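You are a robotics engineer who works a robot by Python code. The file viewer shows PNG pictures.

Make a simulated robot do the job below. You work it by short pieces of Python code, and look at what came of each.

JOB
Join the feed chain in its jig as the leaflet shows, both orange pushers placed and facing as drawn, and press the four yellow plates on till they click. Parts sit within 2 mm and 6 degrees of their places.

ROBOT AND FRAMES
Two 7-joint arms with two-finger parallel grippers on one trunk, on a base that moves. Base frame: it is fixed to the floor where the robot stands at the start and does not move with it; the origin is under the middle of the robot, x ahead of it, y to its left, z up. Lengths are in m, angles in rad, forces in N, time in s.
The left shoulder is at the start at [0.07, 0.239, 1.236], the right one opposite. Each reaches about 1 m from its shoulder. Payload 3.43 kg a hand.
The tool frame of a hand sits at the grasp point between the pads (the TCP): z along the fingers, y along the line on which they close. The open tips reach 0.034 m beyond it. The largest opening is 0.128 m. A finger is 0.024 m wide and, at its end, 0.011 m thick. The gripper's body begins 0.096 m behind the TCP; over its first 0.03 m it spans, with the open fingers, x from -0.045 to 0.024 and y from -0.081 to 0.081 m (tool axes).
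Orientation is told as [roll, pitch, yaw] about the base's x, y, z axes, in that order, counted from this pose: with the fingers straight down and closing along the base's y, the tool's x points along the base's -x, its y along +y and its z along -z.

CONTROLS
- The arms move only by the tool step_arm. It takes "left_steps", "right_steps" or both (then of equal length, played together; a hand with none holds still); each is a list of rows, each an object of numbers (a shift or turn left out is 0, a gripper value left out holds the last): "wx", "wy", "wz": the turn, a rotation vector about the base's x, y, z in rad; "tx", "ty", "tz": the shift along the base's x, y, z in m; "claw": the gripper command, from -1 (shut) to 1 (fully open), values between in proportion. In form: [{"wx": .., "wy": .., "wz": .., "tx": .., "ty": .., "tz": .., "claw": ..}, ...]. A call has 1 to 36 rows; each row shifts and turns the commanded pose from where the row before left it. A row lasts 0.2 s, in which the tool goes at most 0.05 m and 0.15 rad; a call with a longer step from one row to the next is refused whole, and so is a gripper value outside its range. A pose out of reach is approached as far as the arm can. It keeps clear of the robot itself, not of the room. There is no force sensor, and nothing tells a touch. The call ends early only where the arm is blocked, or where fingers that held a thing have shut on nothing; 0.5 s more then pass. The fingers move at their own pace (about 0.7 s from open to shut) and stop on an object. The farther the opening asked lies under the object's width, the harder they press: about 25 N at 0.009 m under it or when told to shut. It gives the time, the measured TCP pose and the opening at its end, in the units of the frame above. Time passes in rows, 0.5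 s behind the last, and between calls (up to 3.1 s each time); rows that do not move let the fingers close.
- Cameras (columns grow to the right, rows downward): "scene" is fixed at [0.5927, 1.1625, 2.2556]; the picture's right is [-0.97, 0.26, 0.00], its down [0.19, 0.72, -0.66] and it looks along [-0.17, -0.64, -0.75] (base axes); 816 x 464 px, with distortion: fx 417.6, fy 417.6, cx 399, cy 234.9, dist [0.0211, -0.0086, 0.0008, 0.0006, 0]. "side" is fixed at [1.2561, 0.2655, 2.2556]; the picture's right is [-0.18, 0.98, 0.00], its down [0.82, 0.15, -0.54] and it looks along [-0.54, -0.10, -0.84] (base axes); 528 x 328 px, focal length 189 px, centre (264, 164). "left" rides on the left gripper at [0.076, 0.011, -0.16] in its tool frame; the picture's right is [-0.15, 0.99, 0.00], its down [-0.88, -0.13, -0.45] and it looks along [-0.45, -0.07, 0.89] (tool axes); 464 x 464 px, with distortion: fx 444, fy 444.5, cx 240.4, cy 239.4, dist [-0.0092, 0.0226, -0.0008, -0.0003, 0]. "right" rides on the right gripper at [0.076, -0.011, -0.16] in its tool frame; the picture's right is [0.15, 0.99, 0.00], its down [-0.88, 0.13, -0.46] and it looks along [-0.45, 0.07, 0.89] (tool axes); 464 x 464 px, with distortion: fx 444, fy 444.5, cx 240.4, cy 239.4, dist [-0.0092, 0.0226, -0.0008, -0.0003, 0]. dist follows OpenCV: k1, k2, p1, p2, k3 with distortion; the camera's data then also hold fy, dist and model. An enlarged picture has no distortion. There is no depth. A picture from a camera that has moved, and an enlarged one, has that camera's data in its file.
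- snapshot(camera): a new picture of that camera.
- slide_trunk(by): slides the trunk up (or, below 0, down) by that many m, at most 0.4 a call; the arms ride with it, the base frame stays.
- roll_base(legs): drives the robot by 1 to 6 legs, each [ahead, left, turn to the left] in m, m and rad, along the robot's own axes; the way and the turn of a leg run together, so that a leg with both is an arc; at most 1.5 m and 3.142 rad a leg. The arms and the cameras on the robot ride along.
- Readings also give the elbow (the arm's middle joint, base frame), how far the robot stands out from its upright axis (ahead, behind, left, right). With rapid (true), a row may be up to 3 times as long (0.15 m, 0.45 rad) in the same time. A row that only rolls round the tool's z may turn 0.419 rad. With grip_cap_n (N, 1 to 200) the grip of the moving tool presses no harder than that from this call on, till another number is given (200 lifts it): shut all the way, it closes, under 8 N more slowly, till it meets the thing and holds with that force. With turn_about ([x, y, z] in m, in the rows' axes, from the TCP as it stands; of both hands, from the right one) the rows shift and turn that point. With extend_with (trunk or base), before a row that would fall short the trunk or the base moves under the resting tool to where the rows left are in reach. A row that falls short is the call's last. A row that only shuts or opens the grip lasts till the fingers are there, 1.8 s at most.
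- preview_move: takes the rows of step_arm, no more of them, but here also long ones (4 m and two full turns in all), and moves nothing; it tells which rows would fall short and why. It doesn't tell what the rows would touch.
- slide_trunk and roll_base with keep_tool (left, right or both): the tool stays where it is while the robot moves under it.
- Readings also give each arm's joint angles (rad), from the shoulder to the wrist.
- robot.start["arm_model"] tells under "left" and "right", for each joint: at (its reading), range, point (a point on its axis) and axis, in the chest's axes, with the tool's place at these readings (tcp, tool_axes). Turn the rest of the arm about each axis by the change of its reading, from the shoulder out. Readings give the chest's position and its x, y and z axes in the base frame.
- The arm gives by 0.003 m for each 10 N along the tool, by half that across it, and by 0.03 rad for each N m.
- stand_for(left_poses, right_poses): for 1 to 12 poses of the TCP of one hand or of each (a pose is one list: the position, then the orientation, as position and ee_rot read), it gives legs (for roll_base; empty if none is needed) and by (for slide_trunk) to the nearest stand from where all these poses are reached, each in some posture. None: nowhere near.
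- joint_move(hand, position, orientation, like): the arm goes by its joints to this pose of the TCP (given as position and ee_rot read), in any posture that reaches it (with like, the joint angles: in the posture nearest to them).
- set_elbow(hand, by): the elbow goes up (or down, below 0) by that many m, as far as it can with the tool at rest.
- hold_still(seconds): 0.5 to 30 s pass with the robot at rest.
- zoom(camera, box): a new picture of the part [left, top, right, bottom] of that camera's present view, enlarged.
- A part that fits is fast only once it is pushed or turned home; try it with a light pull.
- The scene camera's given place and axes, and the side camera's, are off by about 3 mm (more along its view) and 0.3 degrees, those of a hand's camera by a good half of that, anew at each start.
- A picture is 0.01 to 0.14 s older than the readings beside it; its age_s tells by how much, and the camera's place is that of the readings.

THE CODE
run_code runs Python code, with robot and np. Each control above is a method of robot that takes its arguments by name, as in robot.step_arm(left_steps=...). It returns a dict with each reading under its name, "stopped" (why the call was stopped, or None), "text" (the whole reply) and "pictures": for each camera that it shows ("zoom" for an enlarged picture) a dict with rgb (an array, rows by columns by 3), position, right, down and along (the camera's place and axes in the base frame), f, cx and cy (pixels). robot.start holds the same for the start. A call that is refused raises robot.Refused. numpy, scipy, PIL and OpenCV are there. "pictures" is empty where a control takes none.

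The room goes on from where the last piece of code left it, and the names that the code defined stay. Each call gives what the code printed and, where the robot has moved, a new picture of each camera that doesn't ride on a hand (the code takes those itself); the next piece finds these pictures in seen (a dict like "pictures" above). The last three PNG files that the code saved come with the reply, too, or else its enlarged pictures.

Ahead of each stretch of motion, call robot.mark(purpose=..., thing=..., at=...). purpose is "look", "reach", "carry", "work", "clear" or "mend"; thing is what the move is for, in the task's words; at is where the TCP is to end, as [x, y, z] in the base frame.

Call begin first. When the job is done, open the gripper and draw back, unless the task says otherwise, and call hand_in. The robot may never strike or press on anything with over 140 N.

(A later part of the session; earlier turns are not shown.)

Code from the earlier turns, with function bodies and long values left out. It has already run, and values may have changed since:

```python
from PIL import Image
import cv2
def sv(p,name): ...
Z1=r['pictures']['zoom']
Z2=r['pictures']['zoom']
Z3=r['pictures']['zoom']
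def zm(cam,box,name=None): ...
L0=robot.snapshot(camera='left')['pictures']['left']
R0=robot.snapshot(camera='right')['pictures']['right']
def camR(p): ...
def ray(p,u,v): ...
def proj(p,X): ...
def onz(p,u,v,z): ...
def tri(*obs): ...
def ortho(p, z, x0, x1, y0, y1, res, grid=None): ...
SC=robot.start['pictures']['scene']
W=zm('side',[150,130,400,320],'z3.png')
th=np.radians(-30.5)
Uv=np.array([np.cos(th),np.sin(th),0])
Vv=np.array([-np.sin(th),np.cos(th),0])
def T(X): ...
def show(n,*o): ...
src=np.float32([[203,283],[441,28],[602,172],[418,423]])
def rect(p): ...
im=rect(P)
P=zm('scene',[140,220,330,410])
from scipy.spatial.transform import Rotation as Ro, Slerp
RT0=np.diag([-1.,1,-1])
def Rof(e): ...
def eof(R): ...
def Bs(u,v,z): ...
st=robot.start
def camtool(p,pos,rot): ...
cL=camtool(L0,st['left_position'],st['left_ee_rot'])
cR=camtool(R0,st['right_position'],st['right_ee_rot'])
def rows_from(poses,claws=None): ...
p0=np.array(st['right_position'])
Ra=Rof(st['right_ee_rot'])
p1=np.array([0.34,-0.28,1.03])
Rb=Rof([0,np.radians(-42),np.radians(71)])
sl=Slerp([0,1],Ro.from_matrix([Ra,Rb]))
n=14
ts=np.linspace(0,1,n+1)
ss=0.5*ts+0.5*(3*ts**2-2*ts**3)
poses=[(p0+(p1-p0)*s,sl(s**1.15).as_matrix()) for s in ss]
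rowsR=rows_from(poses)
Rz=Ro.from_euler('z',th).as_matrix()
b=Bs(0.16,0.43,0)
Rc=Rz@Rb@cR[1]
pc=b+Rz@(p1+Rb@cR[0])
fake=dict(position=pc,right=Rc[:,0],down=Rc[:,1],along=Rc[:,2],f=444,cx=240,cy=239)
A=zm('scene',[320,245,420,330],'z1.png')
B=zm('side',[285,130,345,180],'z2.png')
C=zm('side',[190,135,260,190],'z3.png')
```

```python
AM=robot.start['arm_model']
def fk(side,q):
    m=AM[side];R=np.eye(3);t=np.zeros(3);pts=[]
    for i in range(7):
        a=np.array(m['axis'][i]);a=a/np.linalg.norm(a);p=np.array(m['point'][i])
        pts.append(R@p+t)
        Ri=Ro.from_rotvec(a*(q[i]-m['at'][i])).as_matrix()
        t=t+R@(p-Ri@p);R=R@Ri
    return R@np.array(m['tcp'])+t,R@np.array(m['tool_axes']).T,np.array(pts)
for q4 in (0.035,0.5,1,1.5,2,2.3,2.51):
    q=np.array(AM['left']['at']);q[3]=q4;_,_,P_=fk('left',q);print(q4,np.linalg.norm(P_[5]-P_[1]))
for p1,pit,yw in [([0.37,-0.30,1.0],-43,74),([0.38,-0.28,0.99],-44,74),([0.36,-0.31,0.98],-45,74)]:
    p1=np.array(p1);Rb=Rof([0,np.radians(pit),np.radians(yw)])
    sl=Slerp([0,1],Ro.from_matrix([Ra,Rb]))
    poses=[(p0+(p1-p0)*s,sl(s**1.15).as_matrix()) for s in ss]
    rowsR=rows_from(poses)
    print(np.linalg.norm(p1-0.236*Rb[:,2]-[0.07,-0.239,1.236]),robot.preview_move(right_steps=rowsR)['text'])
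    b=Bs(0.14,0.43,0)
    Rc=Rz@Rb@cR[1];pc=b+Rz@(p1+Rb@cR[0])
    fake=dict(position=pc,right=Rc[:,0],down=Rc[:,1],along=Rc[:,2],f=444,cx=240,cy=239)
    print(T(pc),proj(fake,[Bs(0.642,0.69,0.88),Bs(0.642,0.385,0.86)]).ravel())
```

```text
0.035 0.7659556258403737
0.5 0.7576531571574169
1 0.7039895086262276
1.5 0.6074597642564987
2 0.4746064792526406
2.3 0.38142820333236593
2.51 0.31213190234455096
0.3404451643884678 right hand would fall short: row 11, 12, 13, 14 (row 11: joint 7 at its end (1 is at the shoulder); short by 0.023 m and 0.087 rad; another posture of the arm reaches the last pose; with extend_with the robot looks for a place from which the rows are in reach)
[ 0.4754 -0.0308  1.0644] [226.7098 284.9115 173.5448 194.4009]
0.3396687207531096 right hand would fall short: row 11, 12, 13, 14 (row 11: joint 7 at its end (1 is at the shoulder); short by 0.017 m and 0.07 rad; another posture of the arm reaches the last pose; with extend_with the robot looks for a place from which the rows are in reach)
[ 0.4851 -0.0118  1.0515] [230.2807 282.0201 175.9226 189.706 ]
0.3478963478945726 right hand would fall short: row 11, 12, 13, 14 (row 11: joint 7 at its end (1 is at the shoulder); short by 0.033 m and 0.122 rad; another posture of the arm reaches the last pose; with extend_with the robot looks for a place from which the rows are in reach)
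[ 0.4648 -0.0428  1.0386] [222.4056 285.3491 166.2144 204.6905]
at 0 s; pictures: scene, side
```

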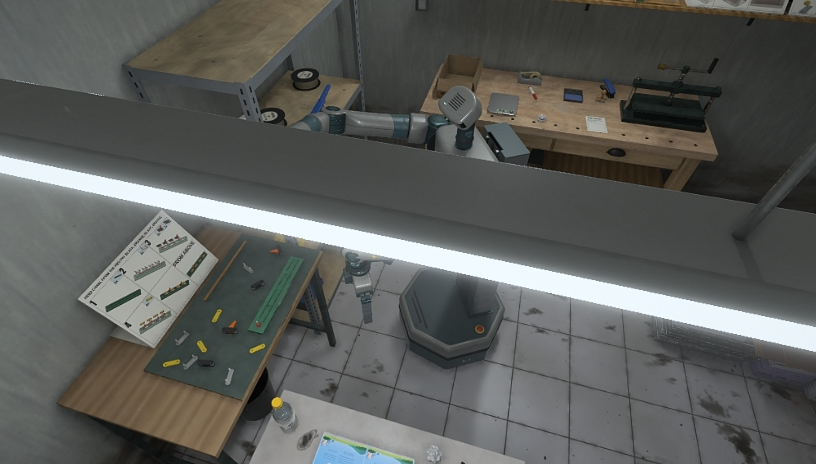

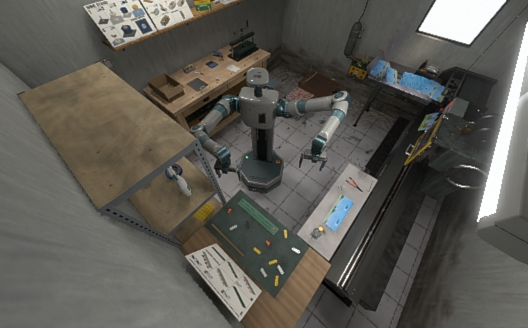

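```python
b=Bs(0.15,0.43,0)
for p1,pit,yw,rl in [([0.37,-0.27,0.99],-42,73,25),([0.37,-0.27,0.99],-42,73,35),([0.36,-0.26,0.98],-42,73,35)]:
    p1=np.array(p1);Rb=Rof([0,np.radians(pit),np.radians(yw)])
    ax=Rb@cR[1][:,2]
    Rb=Ro.from_rotvec(ax*np.radians(rl)).as_matrix()@Rb
    sl=Slerp([0,1],Ro.from_matrix([Ra,Rb]))
    poses=[(p0+(p1-p0)*s,sl(s**1.15).as_matrix()) for s in ss]
    rowsR=rows_from(poses)
    print(eof(Rb),np.linalg.norm(p1-0.236*Rb[:,2]-[0.07,-0.239,1.236]),robot.preview_move(right_steps=rowsR)['text'])
    Rc=Rz@Rb@cR[1];pc=b+Rz@(p1+Rb@cR[0])
    fake=dict(position=pc,right=Rc[:,0],down=Rc[:,1],along=Rc[:,2],f=444,cx=240,cy=239)
    print(T(pc),proj(fake,[Bs(0.642,0.69,0.88),Bs(0.642,0.385,0.86)]).ravel())
    print('tips',[T(b+Rz@(p1+Rb@np.array([0,s*0.075,0.034]))) for s in (-1,1)],'wrist',T(b+Rz@(p1-0.236*Rb[:,2])))
```

```text
[ 0.4963 -0.6067  0.8025] 0.3640809232911613 right hand would fall short: row 13, 14 (row 13: joint 6, 7 at its end (1 is at the shoulder); short by 0.012 m and 0.052 rad; another posture of the arm reaches the last pose; with extend_with the robot looks for a place from which the rows are in reach)
[0.4847 0.0005 1.0572] [257.9272 290.3356 165.599  226.5166]
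tips [array([0.5818, 0.1523, 0.9361]), array([0.4586, 0.2147, 0.9948])] wrist [ 0.5186 -0.0032  1.1605]
[ 0.653  -0.5123  0.6563] 0.3822669235581885 right hand would fall short: row 14 (row 14: joint 6, 7 at its end (1 is at the shoulder); short by 0.005 m and 0.017 rad; another posture of the arm reaches the last pose; with extend_with the robot looks for a place from which the rows are in reach)
[0.4853 0.0003 1.0569] [267.0119 286.3762 165.2684 239.5199]
tips [array([0.5719, 0.1509, 0.9267]), array([0.4638, 0.218 , 1.0062])] wrist [ 0.5347 -0.0097  1.1534]
[ 0.653  -0.5123  0.6563] 0.3711781003522251 right hand would fall short: row 14 (row 14: joint 6, 7 at its end (1 is at the shoulder); short by 0.005 m and 0.017 rad; another posture of the arm reaches the last pose; with extend_with the robot looks for a place from which the rows are in reach)
[0.4753 0.0103 1.0469] [262.8971 294.3119 156.2032 251.1778]
tips [array([0.5619, 0.1609, 0.9167]), array([0.4538, 0.228 , 0.9962])] wrist [0.5247 0.0003 1.1434]
at 0 s; pictures: scene, side
```

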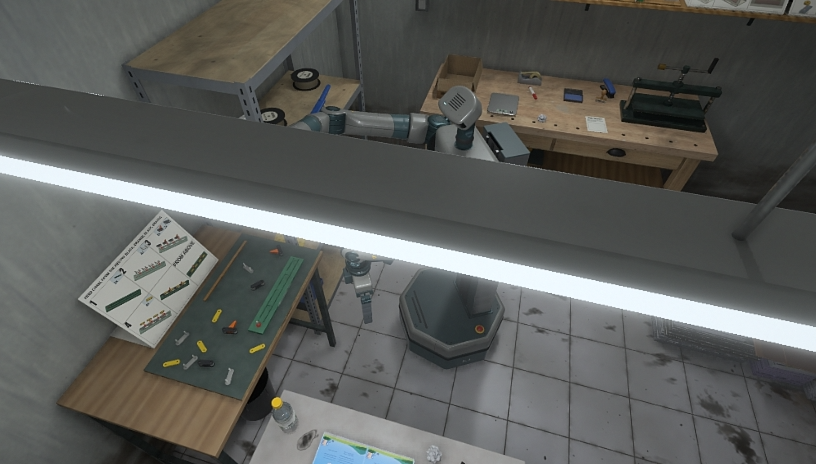

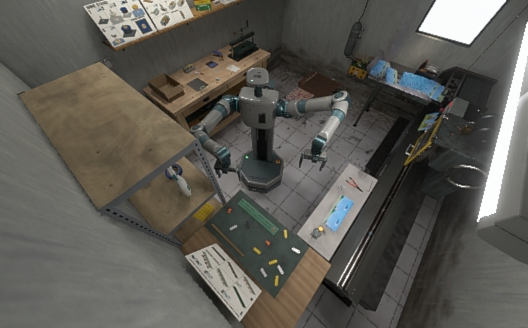

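```python
def ikstep(side,q,p,R,it=30):
    q=np.array(q,float);rg=np.array(AM[side]['range'])
    for k in range(it):
        pp,RR,_=fk(side,q);e=np.r_[p-pp,0.3*Ro.from_matrix(R@RR.T).as_rotvec()]
        if np.linalg.norm(e)<1e-4:break
        J=np.zeros((6,7))
        for i in range(7):
            q2=q.copy();q2[i]+=1e-4;p2,R2,_=fk(side,q2);J[:,i]=np.r_[p2-pp,0.3*Ro.from_matrix(R2@RR.T).as_rotvec()]/1e-4
        q=np.clip(q+J.T@np.linalg.solve(J@J.T+1e-4*np.eye(6),e),rg[:,0],rg[:,1])
    return q,np.linalg.norm(e)
ch=np.array(st['chest position'])
for p1,pit,yw,rl in [([0.37,-0.27,0.99],-42,73,35),([0.37,-0.25,1.0],-35,66,35),([0.37,-0.25,1.0],-35,66,45),([0.36,-0.24,1.0],-33,64,40)]:
    p1=np.array(p1);Rb=Rof([0,np.radians(pit),np.radians(yw)])
    ax=Rb@cR[1][:,2]
    Rb=Ro.from_rotvec(ax*np.radians(rl)).as_matrix()@Rb
    sl=Slerp([0,1],Ro.from_matrix([Ra,Rb]))
    poses=[(p0+(p1-p0)*s,sl(s**1.15).as_matrix()) for s in ss]
    rowsR=rows_from(poses)
    q=AM['right']['at']
    for p,R in poses: q,e=ikstep('right',q,p-ch,R)
    print(q,e,'elbow',fk('right',q)[2][3]+ch)
    print(eof(Rb),np.linalg.norm(p1-0.236*Rb[:,2]-[0.07,-0.239,1.236]),robot.preview_move(right_steps=rowsR)['text'])
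    Rc=Rz@Rb@cR[1];pc=b+Rz@(p1+Rb@cR[0])
    fake=dict(position=pc,right=Rc[:,0],down=Rc[:,1],along=Rc[:,2],f=444,cx=240,cy=239)
    print(T(pc),proj(fake,[Bs(0.642,0.69,0.88),Bs(0.642,0.385,0.86)]).ravel())
```

```text
[ 0.124   0.7922  0.1776  2.296  -1.3231  1.7916 -3.002 ] 0.030978369500123 elbow [ 0.1399 -0.547   0.9461]
[ 0.653  -0.5123  0.6563] 0.3822669235581885 right hand would fall short: row 14 (row 14: joint 6, 7 at its end (1 is at the shoulder); short by 0.005 m and 0.017 rad; another posture of the arm reaches the last pose; with extend_with the robot looks for a place from which the rows are in reach)
[0.4853 0.0003 1.0569] [267.0119 286.3762 165.2684 239.5199]
[ 0.9234  1.4226 -1.0657  2.4031 -1.2686  1.0069 -3.002 ] 0.003907746908482662 elbow [ 0.1528 -0.6578  1.194 ]
[ 0.5759 -0.4115  0.5685] 0.3474173013231275 every row is in reach
[0.4699 0.0343 1.0863] [315.3282 295.8739 193.5695 245.6497]
[ 0.8906  1.4143 -1.05    2.3501 -1.1631  1.0182 -2.965 ] 6.7633360330047085e-06 elbow [ 0.1542 -0.6571  1.1896]
[ 0.6994 -0.3095  0.4427] 0.3648057896302098 every row is in reach
[0.4705 0.0339 1.086 ] [324.5221 281.8599 196.1433 253.5042]
[ 0.9347  1.4088 -1.078   2.4336 -1.2867  1.0106 -2.8571] 7.11626783510387e-06 elbow [ 0.1579 -0.6565  1.1911]
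[ 0.6176 -0.3344  0.476 ] 0.33731815524716174 every row is in reach
[0.4565 0.0487 1.0914] [329.3597 295.5384 194.386  258.8022]
at 0 s; pictures: scene, side
```

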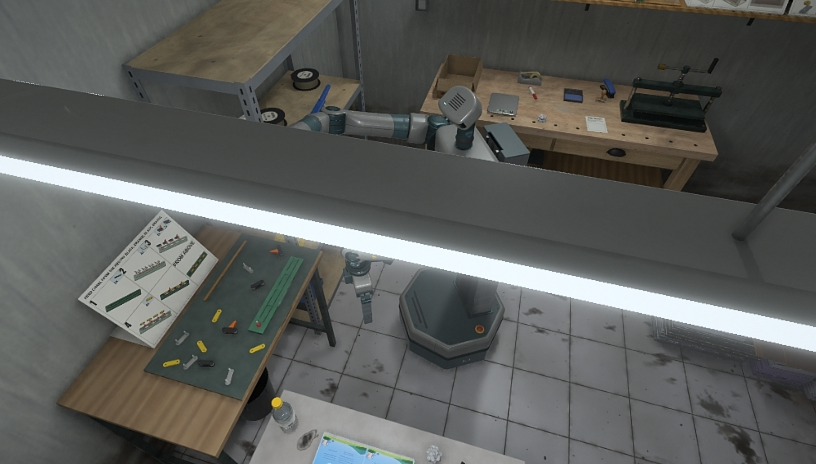

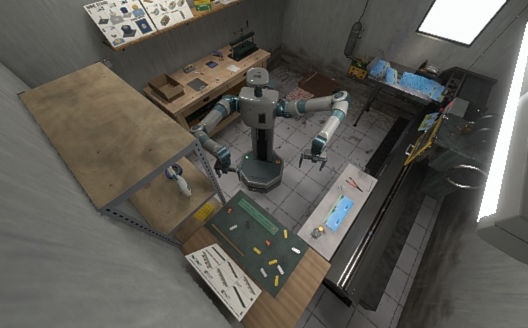

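```python
p1=np.array([0.36,-0.26,1.0]);Rb=Rof([0,np.radians(-35),np.radians(67)])
ax=Rb@cR[1][:,2];Rb=Ro.from_rotvec(ax*np.radians(45)).as_matrix()@Rb
sl=Slerp([0,1],Ro.from_matrix([Ra,Rb]))
poses=[(p0+(p1-p0)*s,sl(s**1.15).as_matrix()) for s in ss]
rowsR=rows_from(poses)
t_=robot.preview_move(right_steps=rowsR)['text'];print(t_)
# clearance of the gripper's corners to the shelf front (u=0.71)
cs=np.array([[x,y,z] for x in(-0.024,0.024) for y in (-0.081,0.081) for z in (0.034,-0.17)])
print([round(max(T(p+R@c)[0] for c in cs),3) for p,R in poses])
if 'every row' in t_:
    robot.mark(purpose='clear',thing='right arm, clear of the shelf for the drive to the jig',at=p1.tolist())
    st=robot.step_arm(right_steps=rowsR);print(st['text'])
```

```text
every row is in reach
[np.float64(0.697), np.float64(0.691), np.float64(0.684), np.float64(0.675), np.float64(0.666), np.float64(0.657), np.float64(0.647), np.float64(0.638), np.float64(0.628), np.float64(0.619), np.float64(0.611), np.float64(0.603), np.float64(0.596), np.float64(0.59), np.float64(0.585)]
t: 3.5
left_position: [0.5312, 0.45, 1.185]
left_ee_rot: [0.001, 0.003, 0.001]
left_opening: 0.1279
left_joint angles: [-0.436, 2.248, 0.421, 1.777, 2.152, -1.358, 0.433]
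left_elbow: [0.2148, 0.5655, 1.4781]
right_position: [0.3604, -0.2607, 1.0017]
right_ee_rot: [0.696, -0.305, 0.458]
right_opening: 0.1282
right_joint angles: [0.815, 1.45, -0.97, 2.363, -1.138, 1.033, -3.005]
right_elbow: [0.1395, -0.6599, 1.1961]
right joints allow a turn about the tool's z of: [5.934, 0.0]
trunk travel left (down, up): [-0.716, 0.224]
robot x, y, heading: [0.0004, 0.0033, -0.0]
stands out: [0.584, 0.299, 0.651, 0.738]
chest position: [0.0029, 0.0, 1.2361]
chest axes: [[1.0, 0.0, -0.0026], [0.0, 1.0, 0.0002], [0.0026, -0.0002, 1.0]]
at 4 s; pictures: scene, side
```

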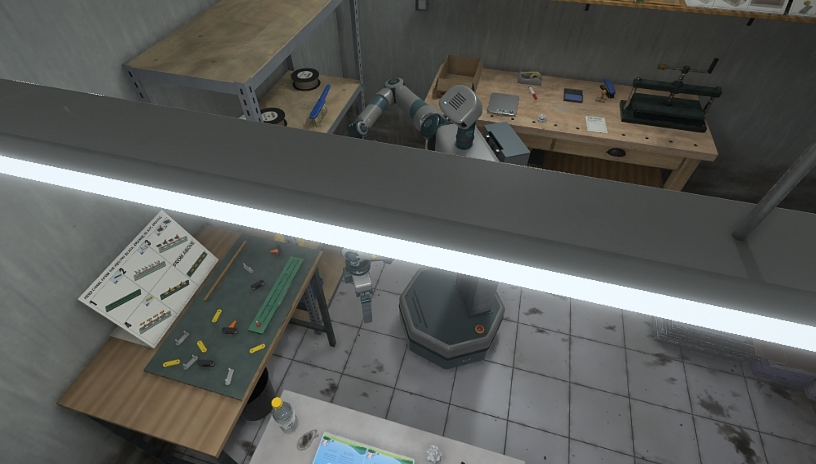

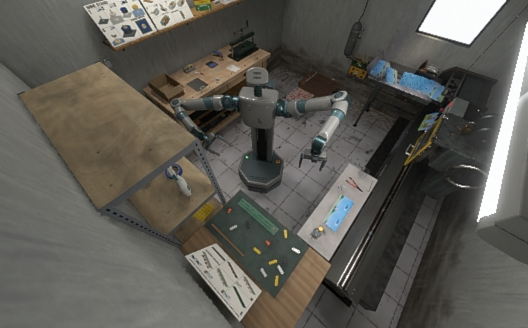

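```python
d=Bs(0.17,0.44,0)
al=Ro.from_euler('z',-th/2).apply(d)/(np.sin(th/2)/(th/2))
print(d,al)
robot.mark(purpose='reach',thing='the chain parts on the board',at=(d+Rz@np.array(st['left_position'])).tolist())
st=robot.roll_base(legs=[[float(al[0]),float(al[1]),float(th)]]);print(st['text'])
def snap(c): return robot.snapshot(camera=c)['pictures'][c]
L1=snap('left');R1=snap('right')
Image.fromarray(np.hstack([L1['rgb'],R1['rgb']])).save('z1.png')
print(camtool(L1,st['left_position'],st['left_ee_rot']),T(st['left_position']))
```

```text
[0.3698 0.2928 0.    ] [0.2831 0.3843 0.    ]
t: 6.8
left_position: [1.051, 0.4239, 1.1851]
left_ee_rot: [-0.002, 0.003, -0.515]
left_opening: 0.1279
left_joint angles: [-0.436, 2.248, 0.421, 1.777, 2.152, -1.358, 0.431]
left_elbow: [0.831, 0.6817, 1.4767]
right_position: [0.5521, -0.1105, 0.9996]
right_ee_rot: [0.699, -0.304, -0.057]
right_opening: 0.1282
right_joint angles: [0.815, 1.45, -0.97, 2.363, -1.136, 1.031, -3.005]
right_elbow: [0.1657, -0.3528, 1.197]
trunk travel left (down, up): [-0.717, 0.223]
robot x, y, heading: [0.3685, 0.2947, -0.514]
stands out: [0.584, 0.299, 0.652, 0.738]
chest position: [0.3693, 0.2909, 1.2365]
chest axes: [[0.8708, -0.4917, -0.0031], [0.4917, 0.8708, -0.0003], [0.0028, -0.0013, 1.0]]
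(array([ 0.0753,  0.0118, -0.1592]), array([[-0.1446, -0.8809, -0.4507],
       [ 0.9895, -0.129 , -0.0654],
       [-0.0005, -0.4555,  0.8903]])) [0.6904 0.8987 1.1851]
at 7 s; pictures: scene, side, z1.png
```

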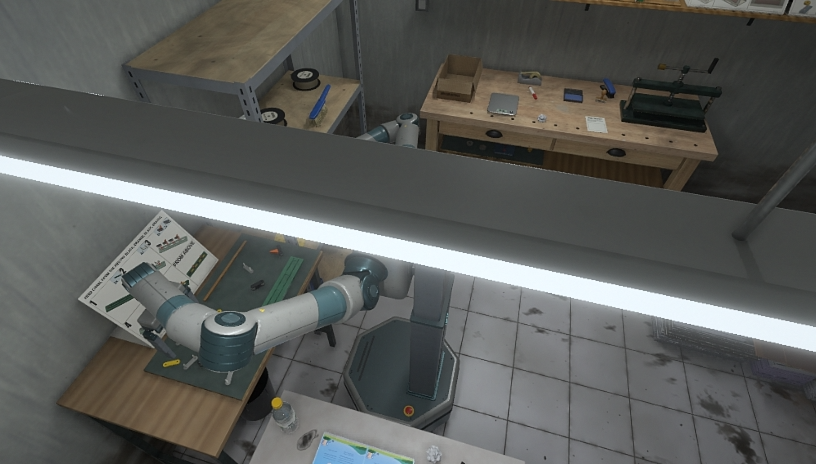

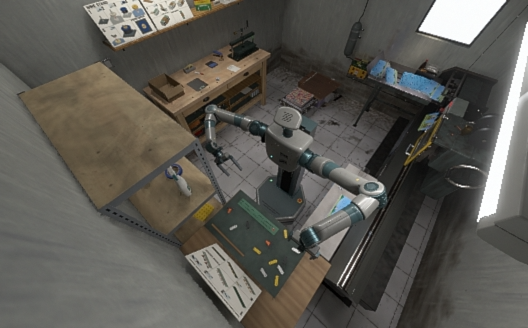

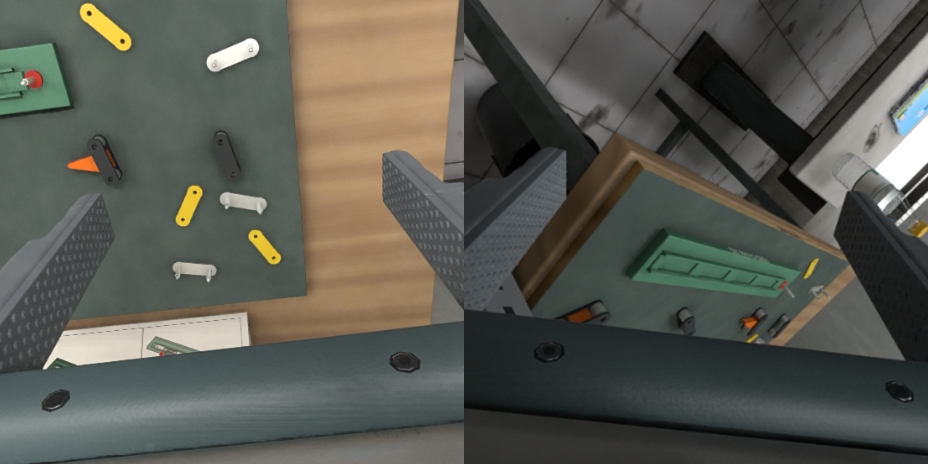

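```python
def zat(cam,p,X,half,name=None):
    u,v=proj(p,X)[0]
    u=np.clip(u,half,464-half);v=np.clip(v,half,464-half)
    return zm(cam,[int(round(u-half)),int(round(v-half)),int(round(u+half)),int(round(v+half))],name)
def mont(ps,name,cols=3,flip=False):
    ims=[(p['rgb'] if isinstance(p,dict) else p) for p in ps]
    if flip: ims=[i[::-1,::-1] for i in ims]
    while len(ims)%cols: ims.append(np.zeros_like(ims[0]))
    Image.fromarray(np.vstack([np.hstack(ims[i:i+cols]) for i in range(0,len(ims),cols)])).save(name)
def zb(cam,u,v,h=39): return zm(cam,[u-h,v-h,u+h,v+h])
LZ=[zb('left',233,55),zb('left',105,39),zb('left',39,78),zb('left',98,160),zb('left',228,155),zb('left',225,205,55)]
mont(LZ,'z1.png')
RZ1=[zb('right',200,262),zb('right',255,272),zb('right',320,282)]
mont(RZ1,'z2.png')
for p in LZ[:2]+[L1]: print({k:v for k,v in p.items() if k!='rgb'})
```

```text
{'position': array([0.9919, 0.4713, 1.3445]), 'right': array([ 0.6132,  0.7899, -0.0019]), 'down': array([ 0.7047, -0.546 ,  0.453 ]), 'along': array([ 0.3569, -0.2792, -0.8914]), 'f': 2638.7, 'cx': 275.8, 'cy': 1326.3, 'age_s': 0.036}
{'position': array([0.9919, 0.4713, 1.3445]), 'right': array([ 0.6132,  0.7899, -0.0019]), 'down': array([ 0.7047, -0.546 ,  0.453 ]), 'along': array([ 0.3569, -0.2792, -0.8914]), 'f': 2638.7, 'cx': 1036.2, 'cy': 1420.6, 'age_s': 0.036}
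{'position': array([0.9919, 0.4713, 1.3445]), 'right': array([ 0.6132,  0.7899, -0.0019]), 'down': array([ 0.7047, -0.546 ,  0.453 ]), 'along': array([ 0.3569, -0.2792, -0.8914]), 'f': 444.0, 'cx': 240.4, 'cy': 239.4, 'fy': 444.5, 'dist': array([-0.0092,  0.0226, -0.0008, -0.0003,  0.    ]), 'model': 'radial', 'age_s': 0.036}
at 7 s; pictures: z1.png, z2.png
```

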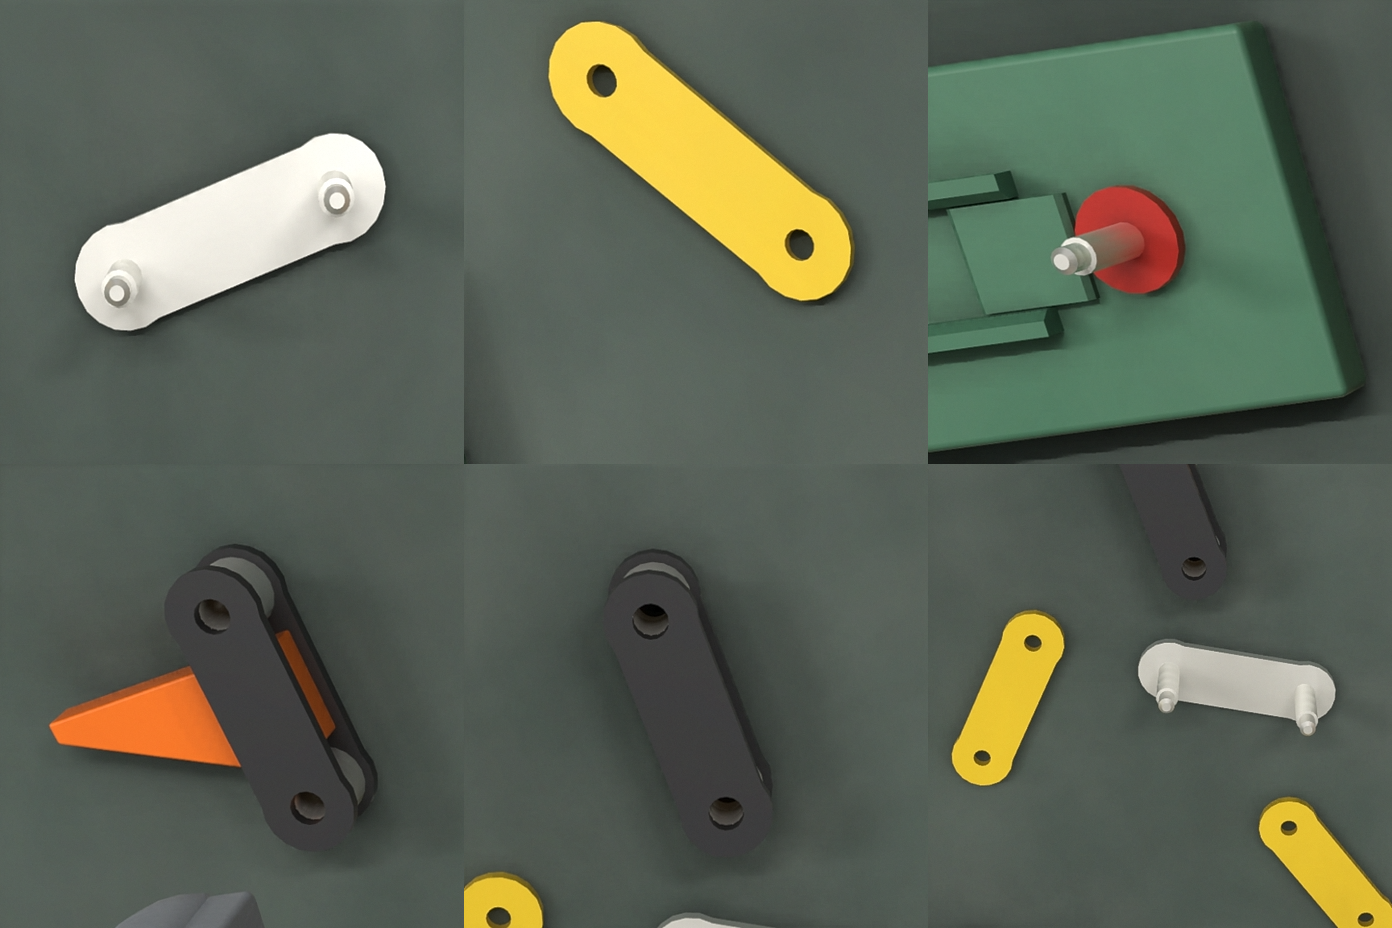

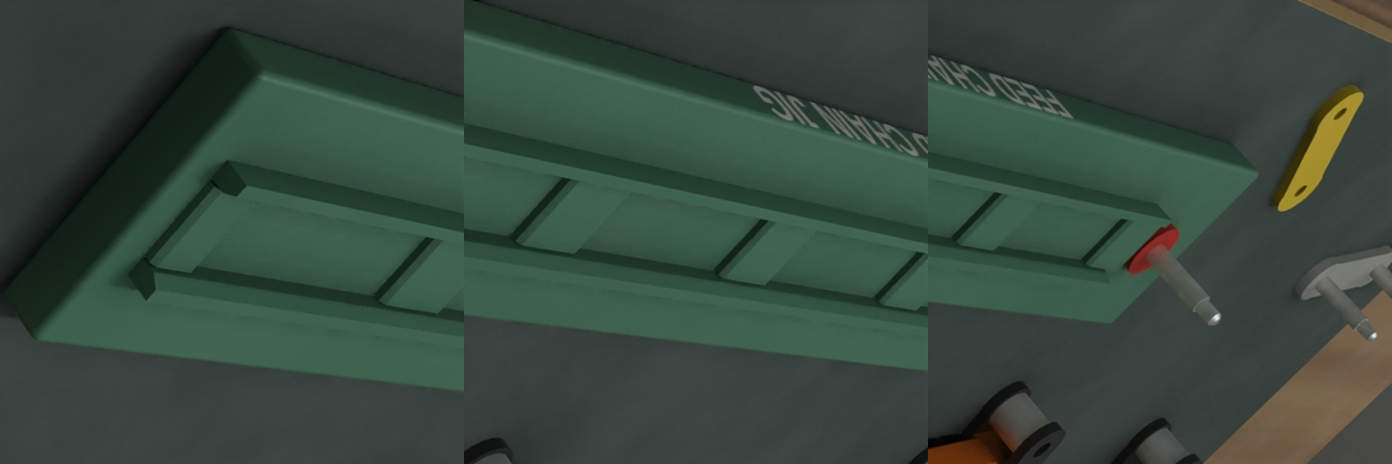

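```python
show('red pin tip',(LZ[2],1061-928,262),(RZ1[2],1216-928,321))
show('red disc top centre',(LZ[2],1126-928,240),(RZ1[2],1156-928,252))
show('jig corner far',(LZ[2],1345-928,394),(RZ1[2],1112-928,322))
show('jig corner near',(LZ[2],1238-928,26),(RZ1[2],1257-928,172))
show('Y1 hole a',(LZ[1],601.5-464,80.5),(RZ1[2],1301-928,191))
show('Y1 hole b',(LZ[1],799-464,244.5),(RZ1[2],1341-928,114))
show('P1 tip a',(LZ[0],117,292.5),(RZ1[2],1373-928,336.5))
for z in (0.875,0.88):
    a=onz(LZ[0],117,292.5,z);b_=onz(LZ[0],337,201,z);print(T(a),T(b_),np.linalg.norm(a-b_))
for z in (0.85,0.855):
    a=onz(LZ[1],601.5-464,80.5,z);b_=onz(LZ[1],799-464,244.5,z);print(T(a),T(b_),np.linalg.norm(a-b_))
RZ2=[zb('right',320,288,20),zb('right',355,292,20),zb('right',195,260,20),zb('right',222,320,25),zb('right',295,322,25),zb('right',118,312,30)]
mont(RZ2,'z1.png')
```

```text
red pin tip [0.9106 0.2709 0.901 ] [0.6471 0.6956 0.901 ] [0.0005 0.0005]
red disc top centre [0.9105 0.2713 0.8766] [0.6468 0.6959 0.8766] [0.0005 0.0005]
jig corner far [0.9499 0.2802 0.8729] [0.6762 0.7235 0.8729] [0.0007 0.0007]
jig corner near [0.8991 0.3097 0.872 ] [0.6175 0.7232 0.872 ] [0.0003 0.0003]
Y1 hole a [0.9119 0.3499 0.8724] [0.6082 0.7644 0.8724] [0.0111 0.0111]
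Y1 hole b [0.9285 0.3695 0.8568] [0.6125 0.7896 0.8568] [0.0125 0.0125]
P1 tip a [1.0103 0.4234 0.8885] [0.6556 0.8776 0.8885] [0.0004 0.0004]
[0.6572 0.8766 0.875 ] [0.6479 0.9146 0.875 ] 0.03908482914801362
[0.6568 0.877  0.88  ] [0.6476 0.9145 0.88  ] 0.03866859028594741
[0.5963 0.7595 0.85  ] [0.625  0.7861 0.85  ] 0.03910875753795983
[0.5965 0.7611 0.855 ] [0.6249 0.7874 0.855 ] 0.03871332015132727
at 7 s; pictures: z1.png
```

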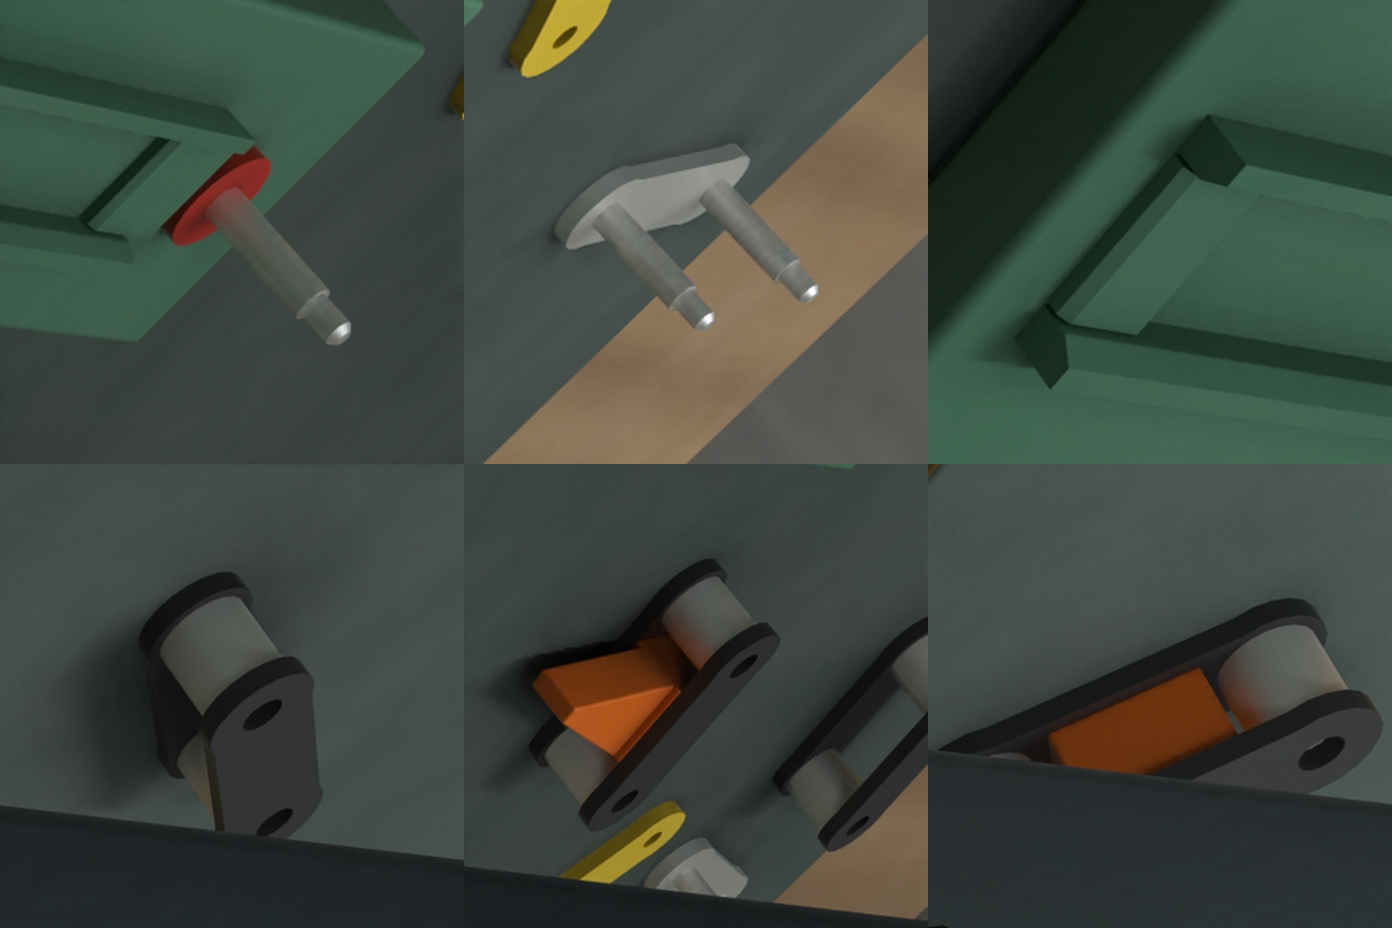

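```python
show('Y1 hole a',(LZ[1],601.5-464,80.5),(RZ1[2],1341-928,114))
show('Y1 hole b',(LZ[1],799-464,244.5),(RZ1[2],1301-928,191))
show('P1 tip a',(LZ[0],117,292.5),(RZ2[1],708-464,323))
show('P1 tip b',(LZ[0],337,201),(RZ2[1],812-464,296))
show('red tip',(LZ[2],1061-928,262),(RZ2[0],344,337))
show('red shoulder',(LZ[2],1077-928,256),(RZ2[0],313,305))
show('O2 hole',(LZ[3],213,615.5-464),(RZ2[4],743-464,666-464))
show('O2 hole',(LZ[3],308,807-464),(RZ2[4],625-464,801-464))
FZ=[zb('left',90,225),zb('left',405,180)]
Pt=np.array(st['left_position']);Rt=Rof(st['left_ee_rot'])
CN=np.array([0.076,0.011,-0.16])
def toolcam(p,c=None):
    c=c or CAM
    q=dict(p);q['position']=c[0];q['right'],q['down'],q['along']=c[1].T;return q
Rm=Ro.from_matrix([cL[1],camtool(L1,Pt,st['left_ee_rot'])[1]]).mean().as_matrix()
CAM=(CN,Rm);print(Rm)
def draw(p,lines,col=(255,0,0),im=None,sc=1):
    im=(cv2.resize(p['rgb'],None,fx=sc,fy=sc,interpolation=cv2.INTER_CUBIC) if im is None else im)
    for l in lines:
        uv=(proj(p,l)+0.5)*sc-0.5
        cv2.polylines(im,[np.int32(np.round(uv*16))],False,col,1,cv2.LINE_AA,4)
    return im
ims=[]
for p,s in zip(FZ,(-1,1)):
    y=s*0.064
    ims.append(draw(toolcam(p),[[[0.012,y,0],[0.012,y,0.034],[-0.012,y,0.034],[-0.012,y,0]],[[0.012,y,0.034],[0.012,y+s*0.011,0.034],[0.012,y+s*0.011,0]]],sc=1.5))
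mont(ims,'z1.png',2)
```

```text
Y1 hole a [0.9017 0.3556 0.8645] [0.5965 0.764  0.8645] [0.0004 0.0004]
Y1 hole b [0.9388 0.3636 0.8644] [0.6244 0.7898 0.8644] [0.0003 0.0003]
P1 tip a [1.0103 0.4235 0.889 ] [0.6556 0.8776 0.889 ] [0.0004 0.0004]
P1 tip b [1.0212 0.4598 0.8891] [0.6466 0.9145 0.8891] [0.0004 0.0004]
red tip [0.9106 0.2711 0.9013] [0.647  0.6958 0.9013] [0.0005 0.0005]
red shoulder [0.9106 0.271  0.8952] [0.647  0.6957 0.8952] [0.0004 0.0004]
O2 hole [0.9958 0.2713 0.8796] [0.7203 0.7392 0.8796] [0.0001 0.0001]
O2 hole [1.0317 0.259  0.8797] [0.7574 0.7468 0.8797] [0.0001 0.0001]
[[-0.1459 -0.8804 -0.4511]
 [ 0.9893 -0.1298 -0.0667]
 [ 0.0001 -0.456   0.89  ]]
at 7 s; pictures: z1.png
```

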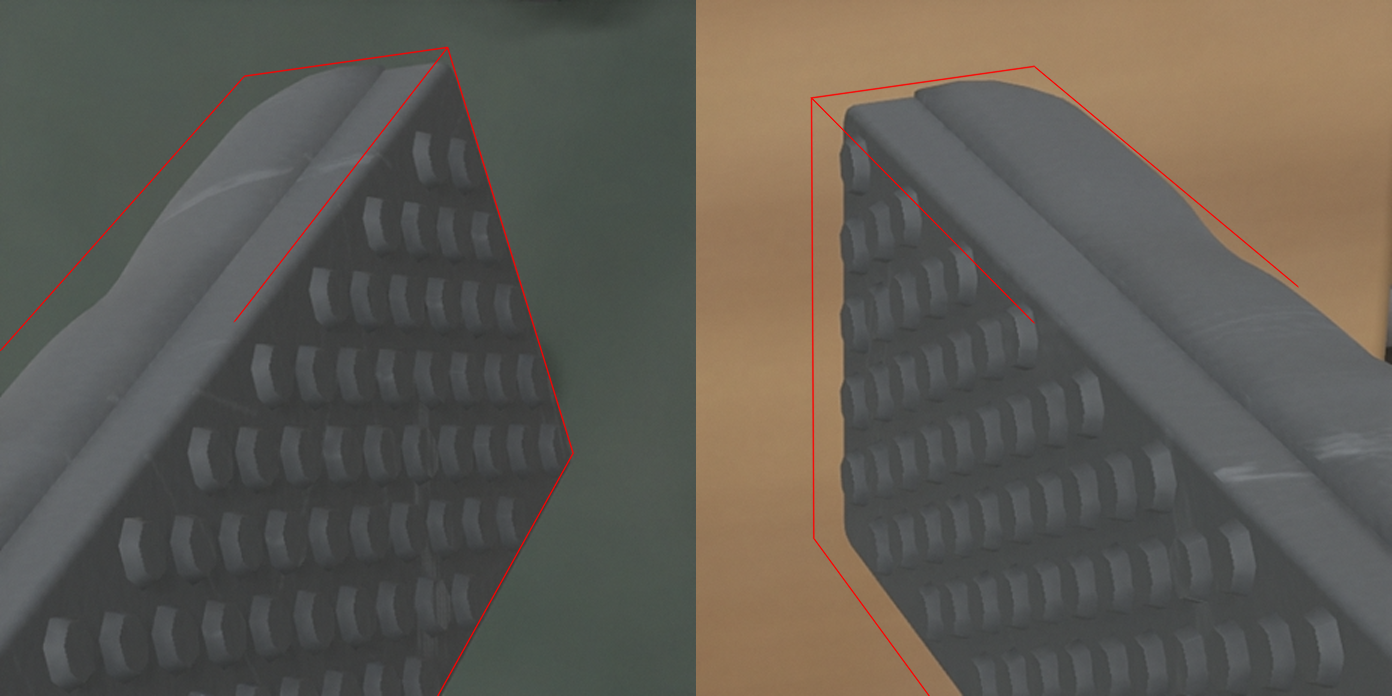

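```python
def Ryaw(deg): return Rof([0,0,th+np.radians(deg)])
def claw(w): return float(np.clip(w/0.064-1,-1,1))
cmdP=np.array(st['left_position']);cmdR=Rof(st['left_ee_rot'])
# start estimate: mean of the reading and of the camera's place
cmdR=Ro.from_matrix([cmdR,camR(L1)@Rm.T]).mean().as_matrix()
cmdP=(cmdP+L1['position']-cmdR@CN)/2
LOG=[dict(st=st,cmdP=cmdP.copy(),cmdR=cmdR.copy(),L=L1)]
curW=0.128
def make_path(pts,R1,w=None,vmax=0.04,blend=0.03,rot=(0,1),wspan=(0.0,0.7),acc=0.014,vend=0.004):
    P=[cmdP]+[np.array(p,float) for p in pts]
    D=[P[0]]
    for i in range(1,len(P)-1):
        a,b,c=P[i-1],P[i],P[i+1];la=np.linalg.norm(b-a);lc=np.linalg.norm(c-b)
        s=b+(a-b)/la*min(blend,la*0.5);e=b+(c-b)/lc*min(blend,lc*0.5)
        D+= [(1-t)**2*s+2*t*(1-t)*b+t*t*e for t in np.linspace(0,1,12)]
    D=np.array(D+[P[-1]]);S=np.r_[0,np.cumsum(np.linalg.norm(np.diff(D,axis=0),axis=1)+1e-9)]
    sl=Slerp([0,1],Ro.from_matrix([cmdR,R1]))
    for n in range(1,37):
        k=np.arange(n)+0.5;wt=np.minimum(1,np.minimum(k,n-k)/2.5);f=np.r_[0,np.cumsum(wt)/wt.sum()]
        pos=np.stack([np.interp(f*S[-1],S,D[:,j]) for j in range(3)],1)
        fr=np.clip((f-rot[0])/(rot[1]-rot[0]),0,1)
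        poses=[(pos[i],sl(fr[i]).as_matrix()) for i in range(n+1)]
        cl=None if w is None else [claw(curW+(w-curW)*np.clip((x-wspan[0])/(wspan[1]-wspan[0]),0,1)) for x in f]
        if cl is not None:
            last=claw(curW);fin=claw(w)
            for i in range(len(cl)):
                if abs(cl[i]-fin)<0.005/0.064 and abs(cl[i]-claw(curW))>1e-9: cl[i]=fin
                elif abs(cl[i]-last)<0.005/0.064: cl[i]=last
                last=cl[i]
        rows=rows_from(poses,cl)
        if max(np.linalg.norm([r['wx'],r['wy'],r['wz']]) for r in rows)<=0.145 and max(np.linalg.norm([r['tx'],r['ty'],r['tz']]) for r in rows)<=vmax: return rows
    raise Exception('too long')
def run(rows,**kw):
    global st,cmdP,cmdR,curW,LC
    st=robot.step_arm(left_steps=rows,**kw)
    for r in rows:
        cmdP=cmdP+np.array([r.get(k,0) for k in('tx','ty','tz')])
        cmdR=Ro.from_rotvec([r.get(k,0) for k in('wx','wy','wz')]).as_matrix()@cmdR
        if 'claw' in r: curW=(r['claw']+1)*0.064
    LC=snap('left')
    LOG.append(dict(st={k:v for k,v in st.items() if k!='pictures'},cmdP=cmdP.copy(),cmdR=cmdR.copy(),L=LC))
    Rr=Rof(st['left_ee_rot']);Rc=camR(LC)@Rm.T
    print('#%d t=%.1f n=%d stopped=%s cmd'%(len(LOG)-1,st['t'],len(rows),st['stopped']),T(cmdP),'yaw %.1f'%np.degrees(eof(cmdR)[2]-th),'open',st['left_opening'])
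    print('  read-cmd mm',(T(st['left_position']-cmdP)*1e3).round(1),'mrad',(T(Ro.from_matrix(Rr@cmdR.T).as_rotvec())*1e3).round(1),'| cam-cmd',(T(LC['position']-Rc@CN-cmdP)*1e3).round(1),(T(Ro.from_matrix(Rc@cmdR.T).as_rotvec())*1e3).round(1))
    print('  q',np.array(st['left_joint angles']),'elbow',T(st['left_elbow']),'chest z',st['chest position'][2])
    if st['stopped']: print(st['text'])
def go(pts,R1=None,w=None,check=False,kw={},**k):
    rows=make_path(pts,cmdR if R1 is None else R1,w,**k)
    if check:
        t_=robot.preview_move(left_steps=rows)['text']
        if 'every row' not in t_: raise Exception(t_)
    run(rows,**kw)
def mark(p,t,at): robot.mark(purpose=p,thing=t,at=[float(x) for x in at])
mark('reach','first pin link',Bs(0.651,0.896,0.902))
go([Bs(0.651,0.896,0.935)],Ryaw(13.7),0.062,check=True)
Zs=[zat('left',LC,Bs(0.6556,0.8776,0.88),39),zat('left',LC,Bs(0.6466,0.9145,0.88),39)]
LOG[-1]['Z']=Zs
LOG[-1]['F']=[zat('left',toolcam(LC),[0,s*(st['left_opening']/2+0.003),0.034],39) for s in (-1,1)]
LOG[0]['F']=FZ
mont([LC]+Zs+LOG[-1]['F'],'z1.png')
```

```text
#1 t=9.7 n=9 stopped=None cmd [0.651 0.896 0.935] yaw 13.7 open 0.0619
  read-cmd mm [-0.5  0.4  1.8] mrad [-0.7  2.9  2.2] | cam-cmd [-1.5 -1.2 -0. ] [1.3 3.  3.8]
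  q [-0.784  2.182  0.246  2.007  1.756 -0.845  0.909] elbow [0.426  1.0294 1.3936] chest z 1.2365
at 10 s; pictures: scene, side, z1.png
```

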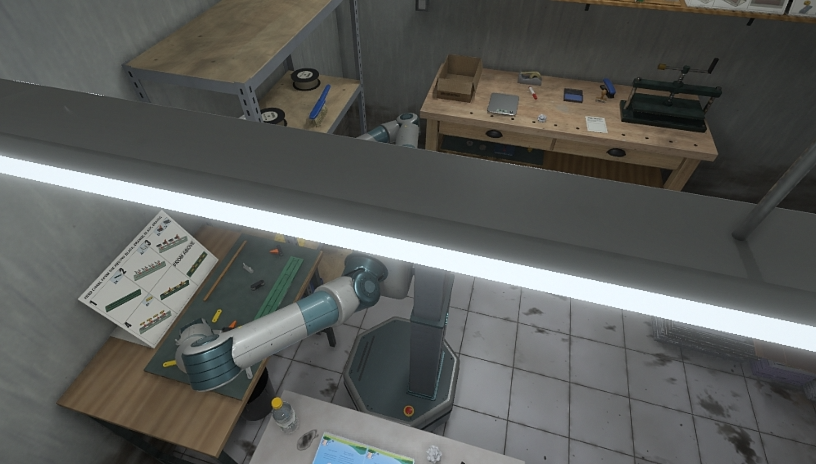

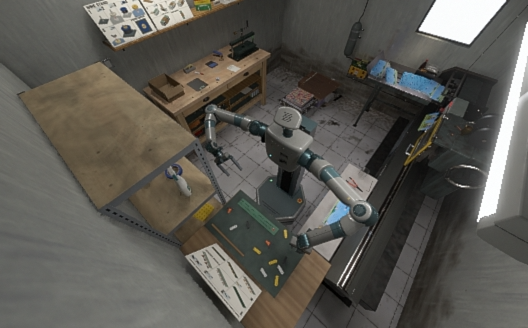

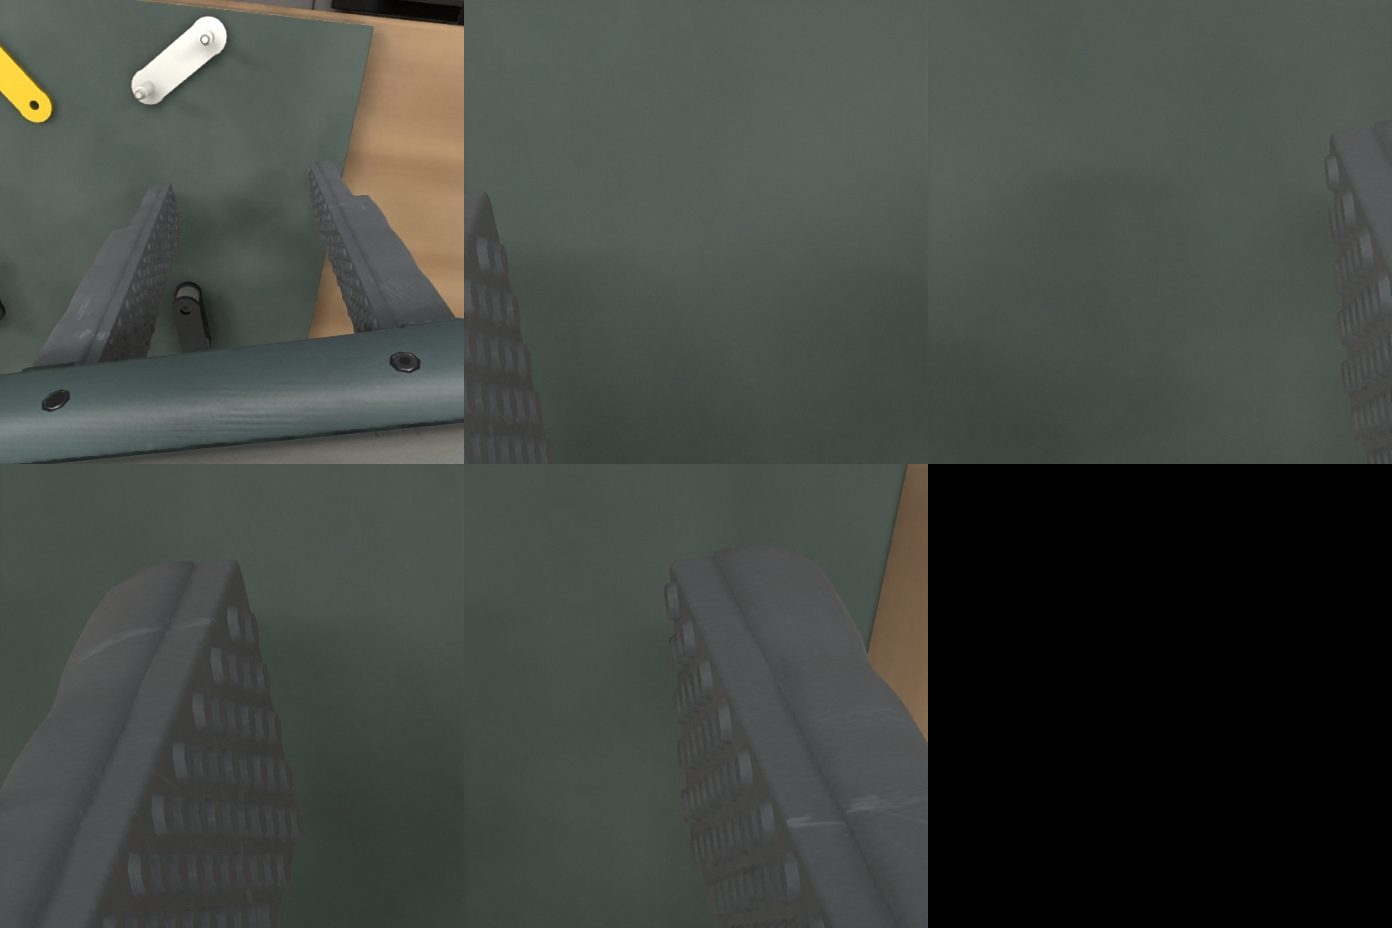

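```python
print(st['text'])
print({k:v for k,v in LC.items() if k!='rgb'})
print(proj(LC,[Bs(0.6244,0.7898,0.8644)]), T(onz(LC,34,105,0.8644)),T(onz(LC,138,95,0.889)),T(onz(LC,205,40,0.889)),T(onz(LC,185,310,0.8797)),T(onz(LZ[4],650-464,620-464,0.8797)))
R2=snap('right');L2=snap('left')
mont([R1,R2,L2,zb('right',340,285,39),RZ1[2],zb('right',355,292,20)],'z1.png')
B=zm('side',[230,210,330,280],'z2.png')
```

```text
t: 9.7
left_position: [1.0154, 0.4422, 0.9368]
left_ee_rot: [0.0, 0.003, -0.291]
left_opening: 0.0619
left_joint angles: [-0.784, 2.182, 0.246, 2.007, 1.756, -0.845, 0.909]
left_elbow: [0.8895, 0.6707, 1.3936]
right_position: [0.5528, -0.1112, 1.0013]
right_ee_rot: [0.698, -0.306, -0.059]
right_opening: 0.1282
right_joint angles: [0.815, 1.45, -0.97, 2.363, -1.136, 1.031, -3.005]
right_elbow: [0.1634, -0.3532, 1.1955]
left joints allow a turn about the tool's z of: [3.84, -2.443]
trunk travel left (down, up): [-0.717, 0.223]
robot x, y, heading: [0.3685, 0.2947, -0.514]
stands out: [0.554, 0.299, 0.673, 0.738]
chest position: [0.3688, 0.2907, 1.2365]
chest axes: [[0.8707, -0.4917, -0.0027], [0.4917, 0.8707, 0.0001], [0.0023, -0.0014, 1.0]]
{'position': array([0.9444, 0.4732, 1.0952]), 'right': array([0.4222, 0.9065, 0.0014]), 'down': array([ 0.8077, -0.3769,  0.4535]), 'along': array([ 0.4116, -0.1903, -0.8913]), 'f': 444.0, 'cx': 240.4, 'cy': 239.4, 'fy': 444.5, 'dist': array([-0.0092,  0.0226, -0.0008, -0.0003,  0.    ]), 'model': 'radial', 'age_s': 0.037}
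[[ 38.4043 104.8486]] [0.6247 0.7876 0.8644] [0.6103 0.8449 0.889 ] [0.585  0.8734 0.889 ] [0.7325 0.8697 0.8797] [0.7328 0.8721 0.8797]
at 10 s; pictures: z1.png, z2.png
```

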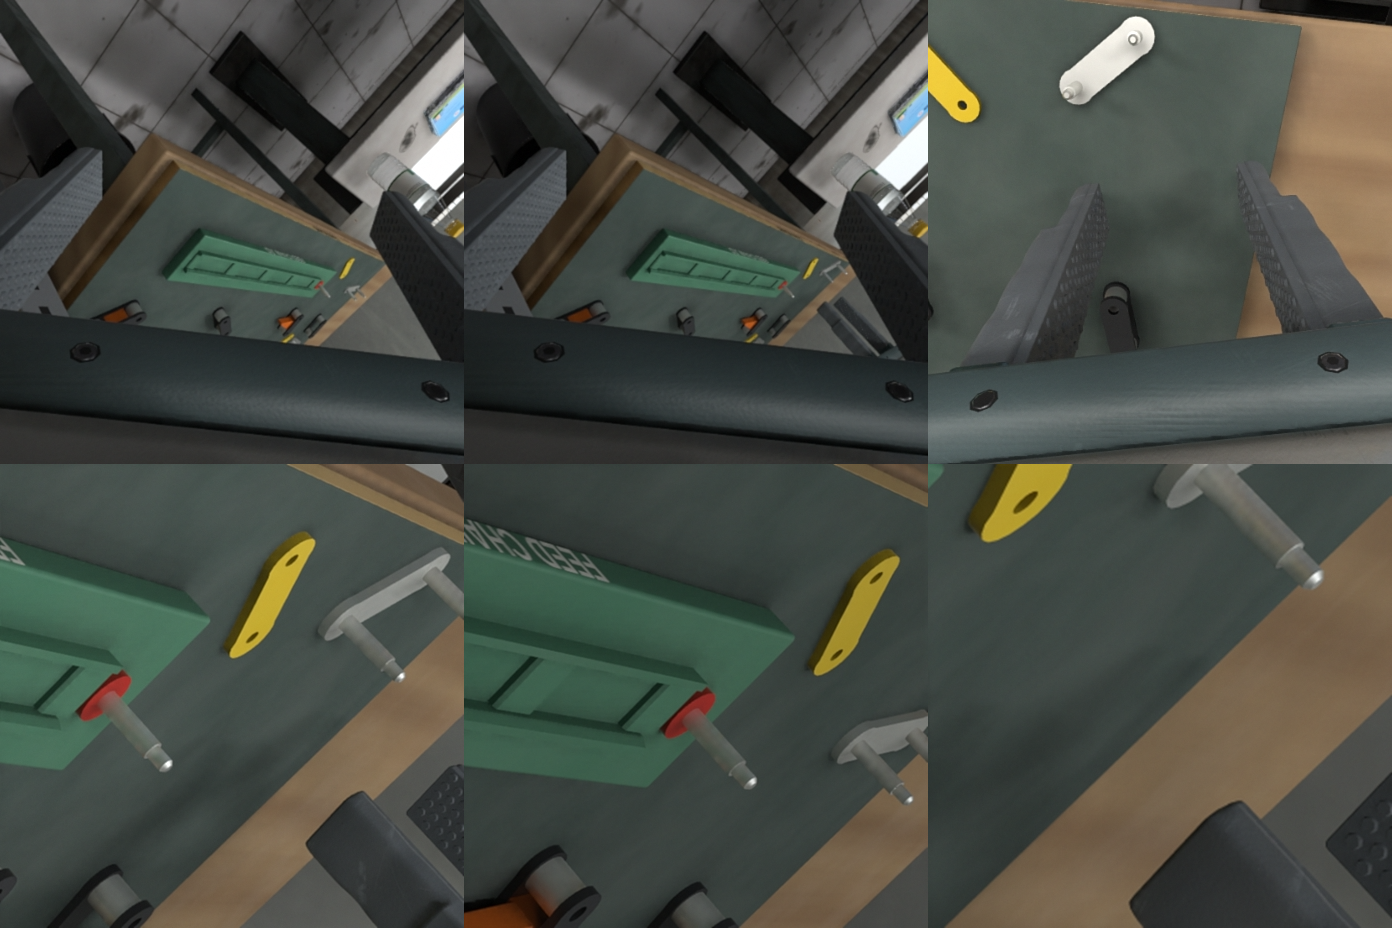

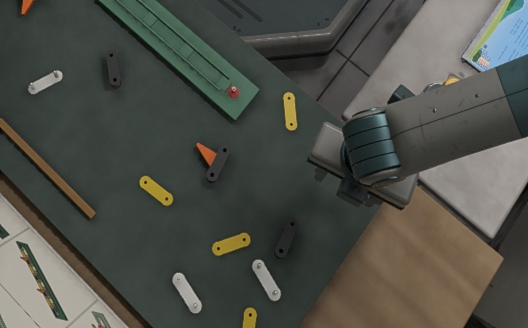

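```python
Zs=[zb('left',142,92),zb('left',205,40),zb('left',39,100),zb('left',188,305)]
LOG[1]['Z']=Zs
RF=zb('right',368,315,30)
Pc=LC['position']-camR(LC)@Rm.T@CN
def fingers(P,R,w):
    out=[]
    for s in(-1,1):
        y=s*w/2;y2=s*(w/2+0.011)
        for l in ([[0.012,y,0],[0.012,y,0.034],[-0.012,y,0.034],[-0.012,y,0]],[[0.012,y,0.034],[0.012,y2,0.034],[-0.012,y2,0.034],[-0.012,y,0.034]]):
            out.append(P+np.array(l)@R.T)
    return out
mont(Zs+[draw(RF,fingers(cmdP,cmdR,0.062)),RF],'z1.png')
LOG[1]['RF']=RF
```

```text
at 10 s; pictures: z1.png
```

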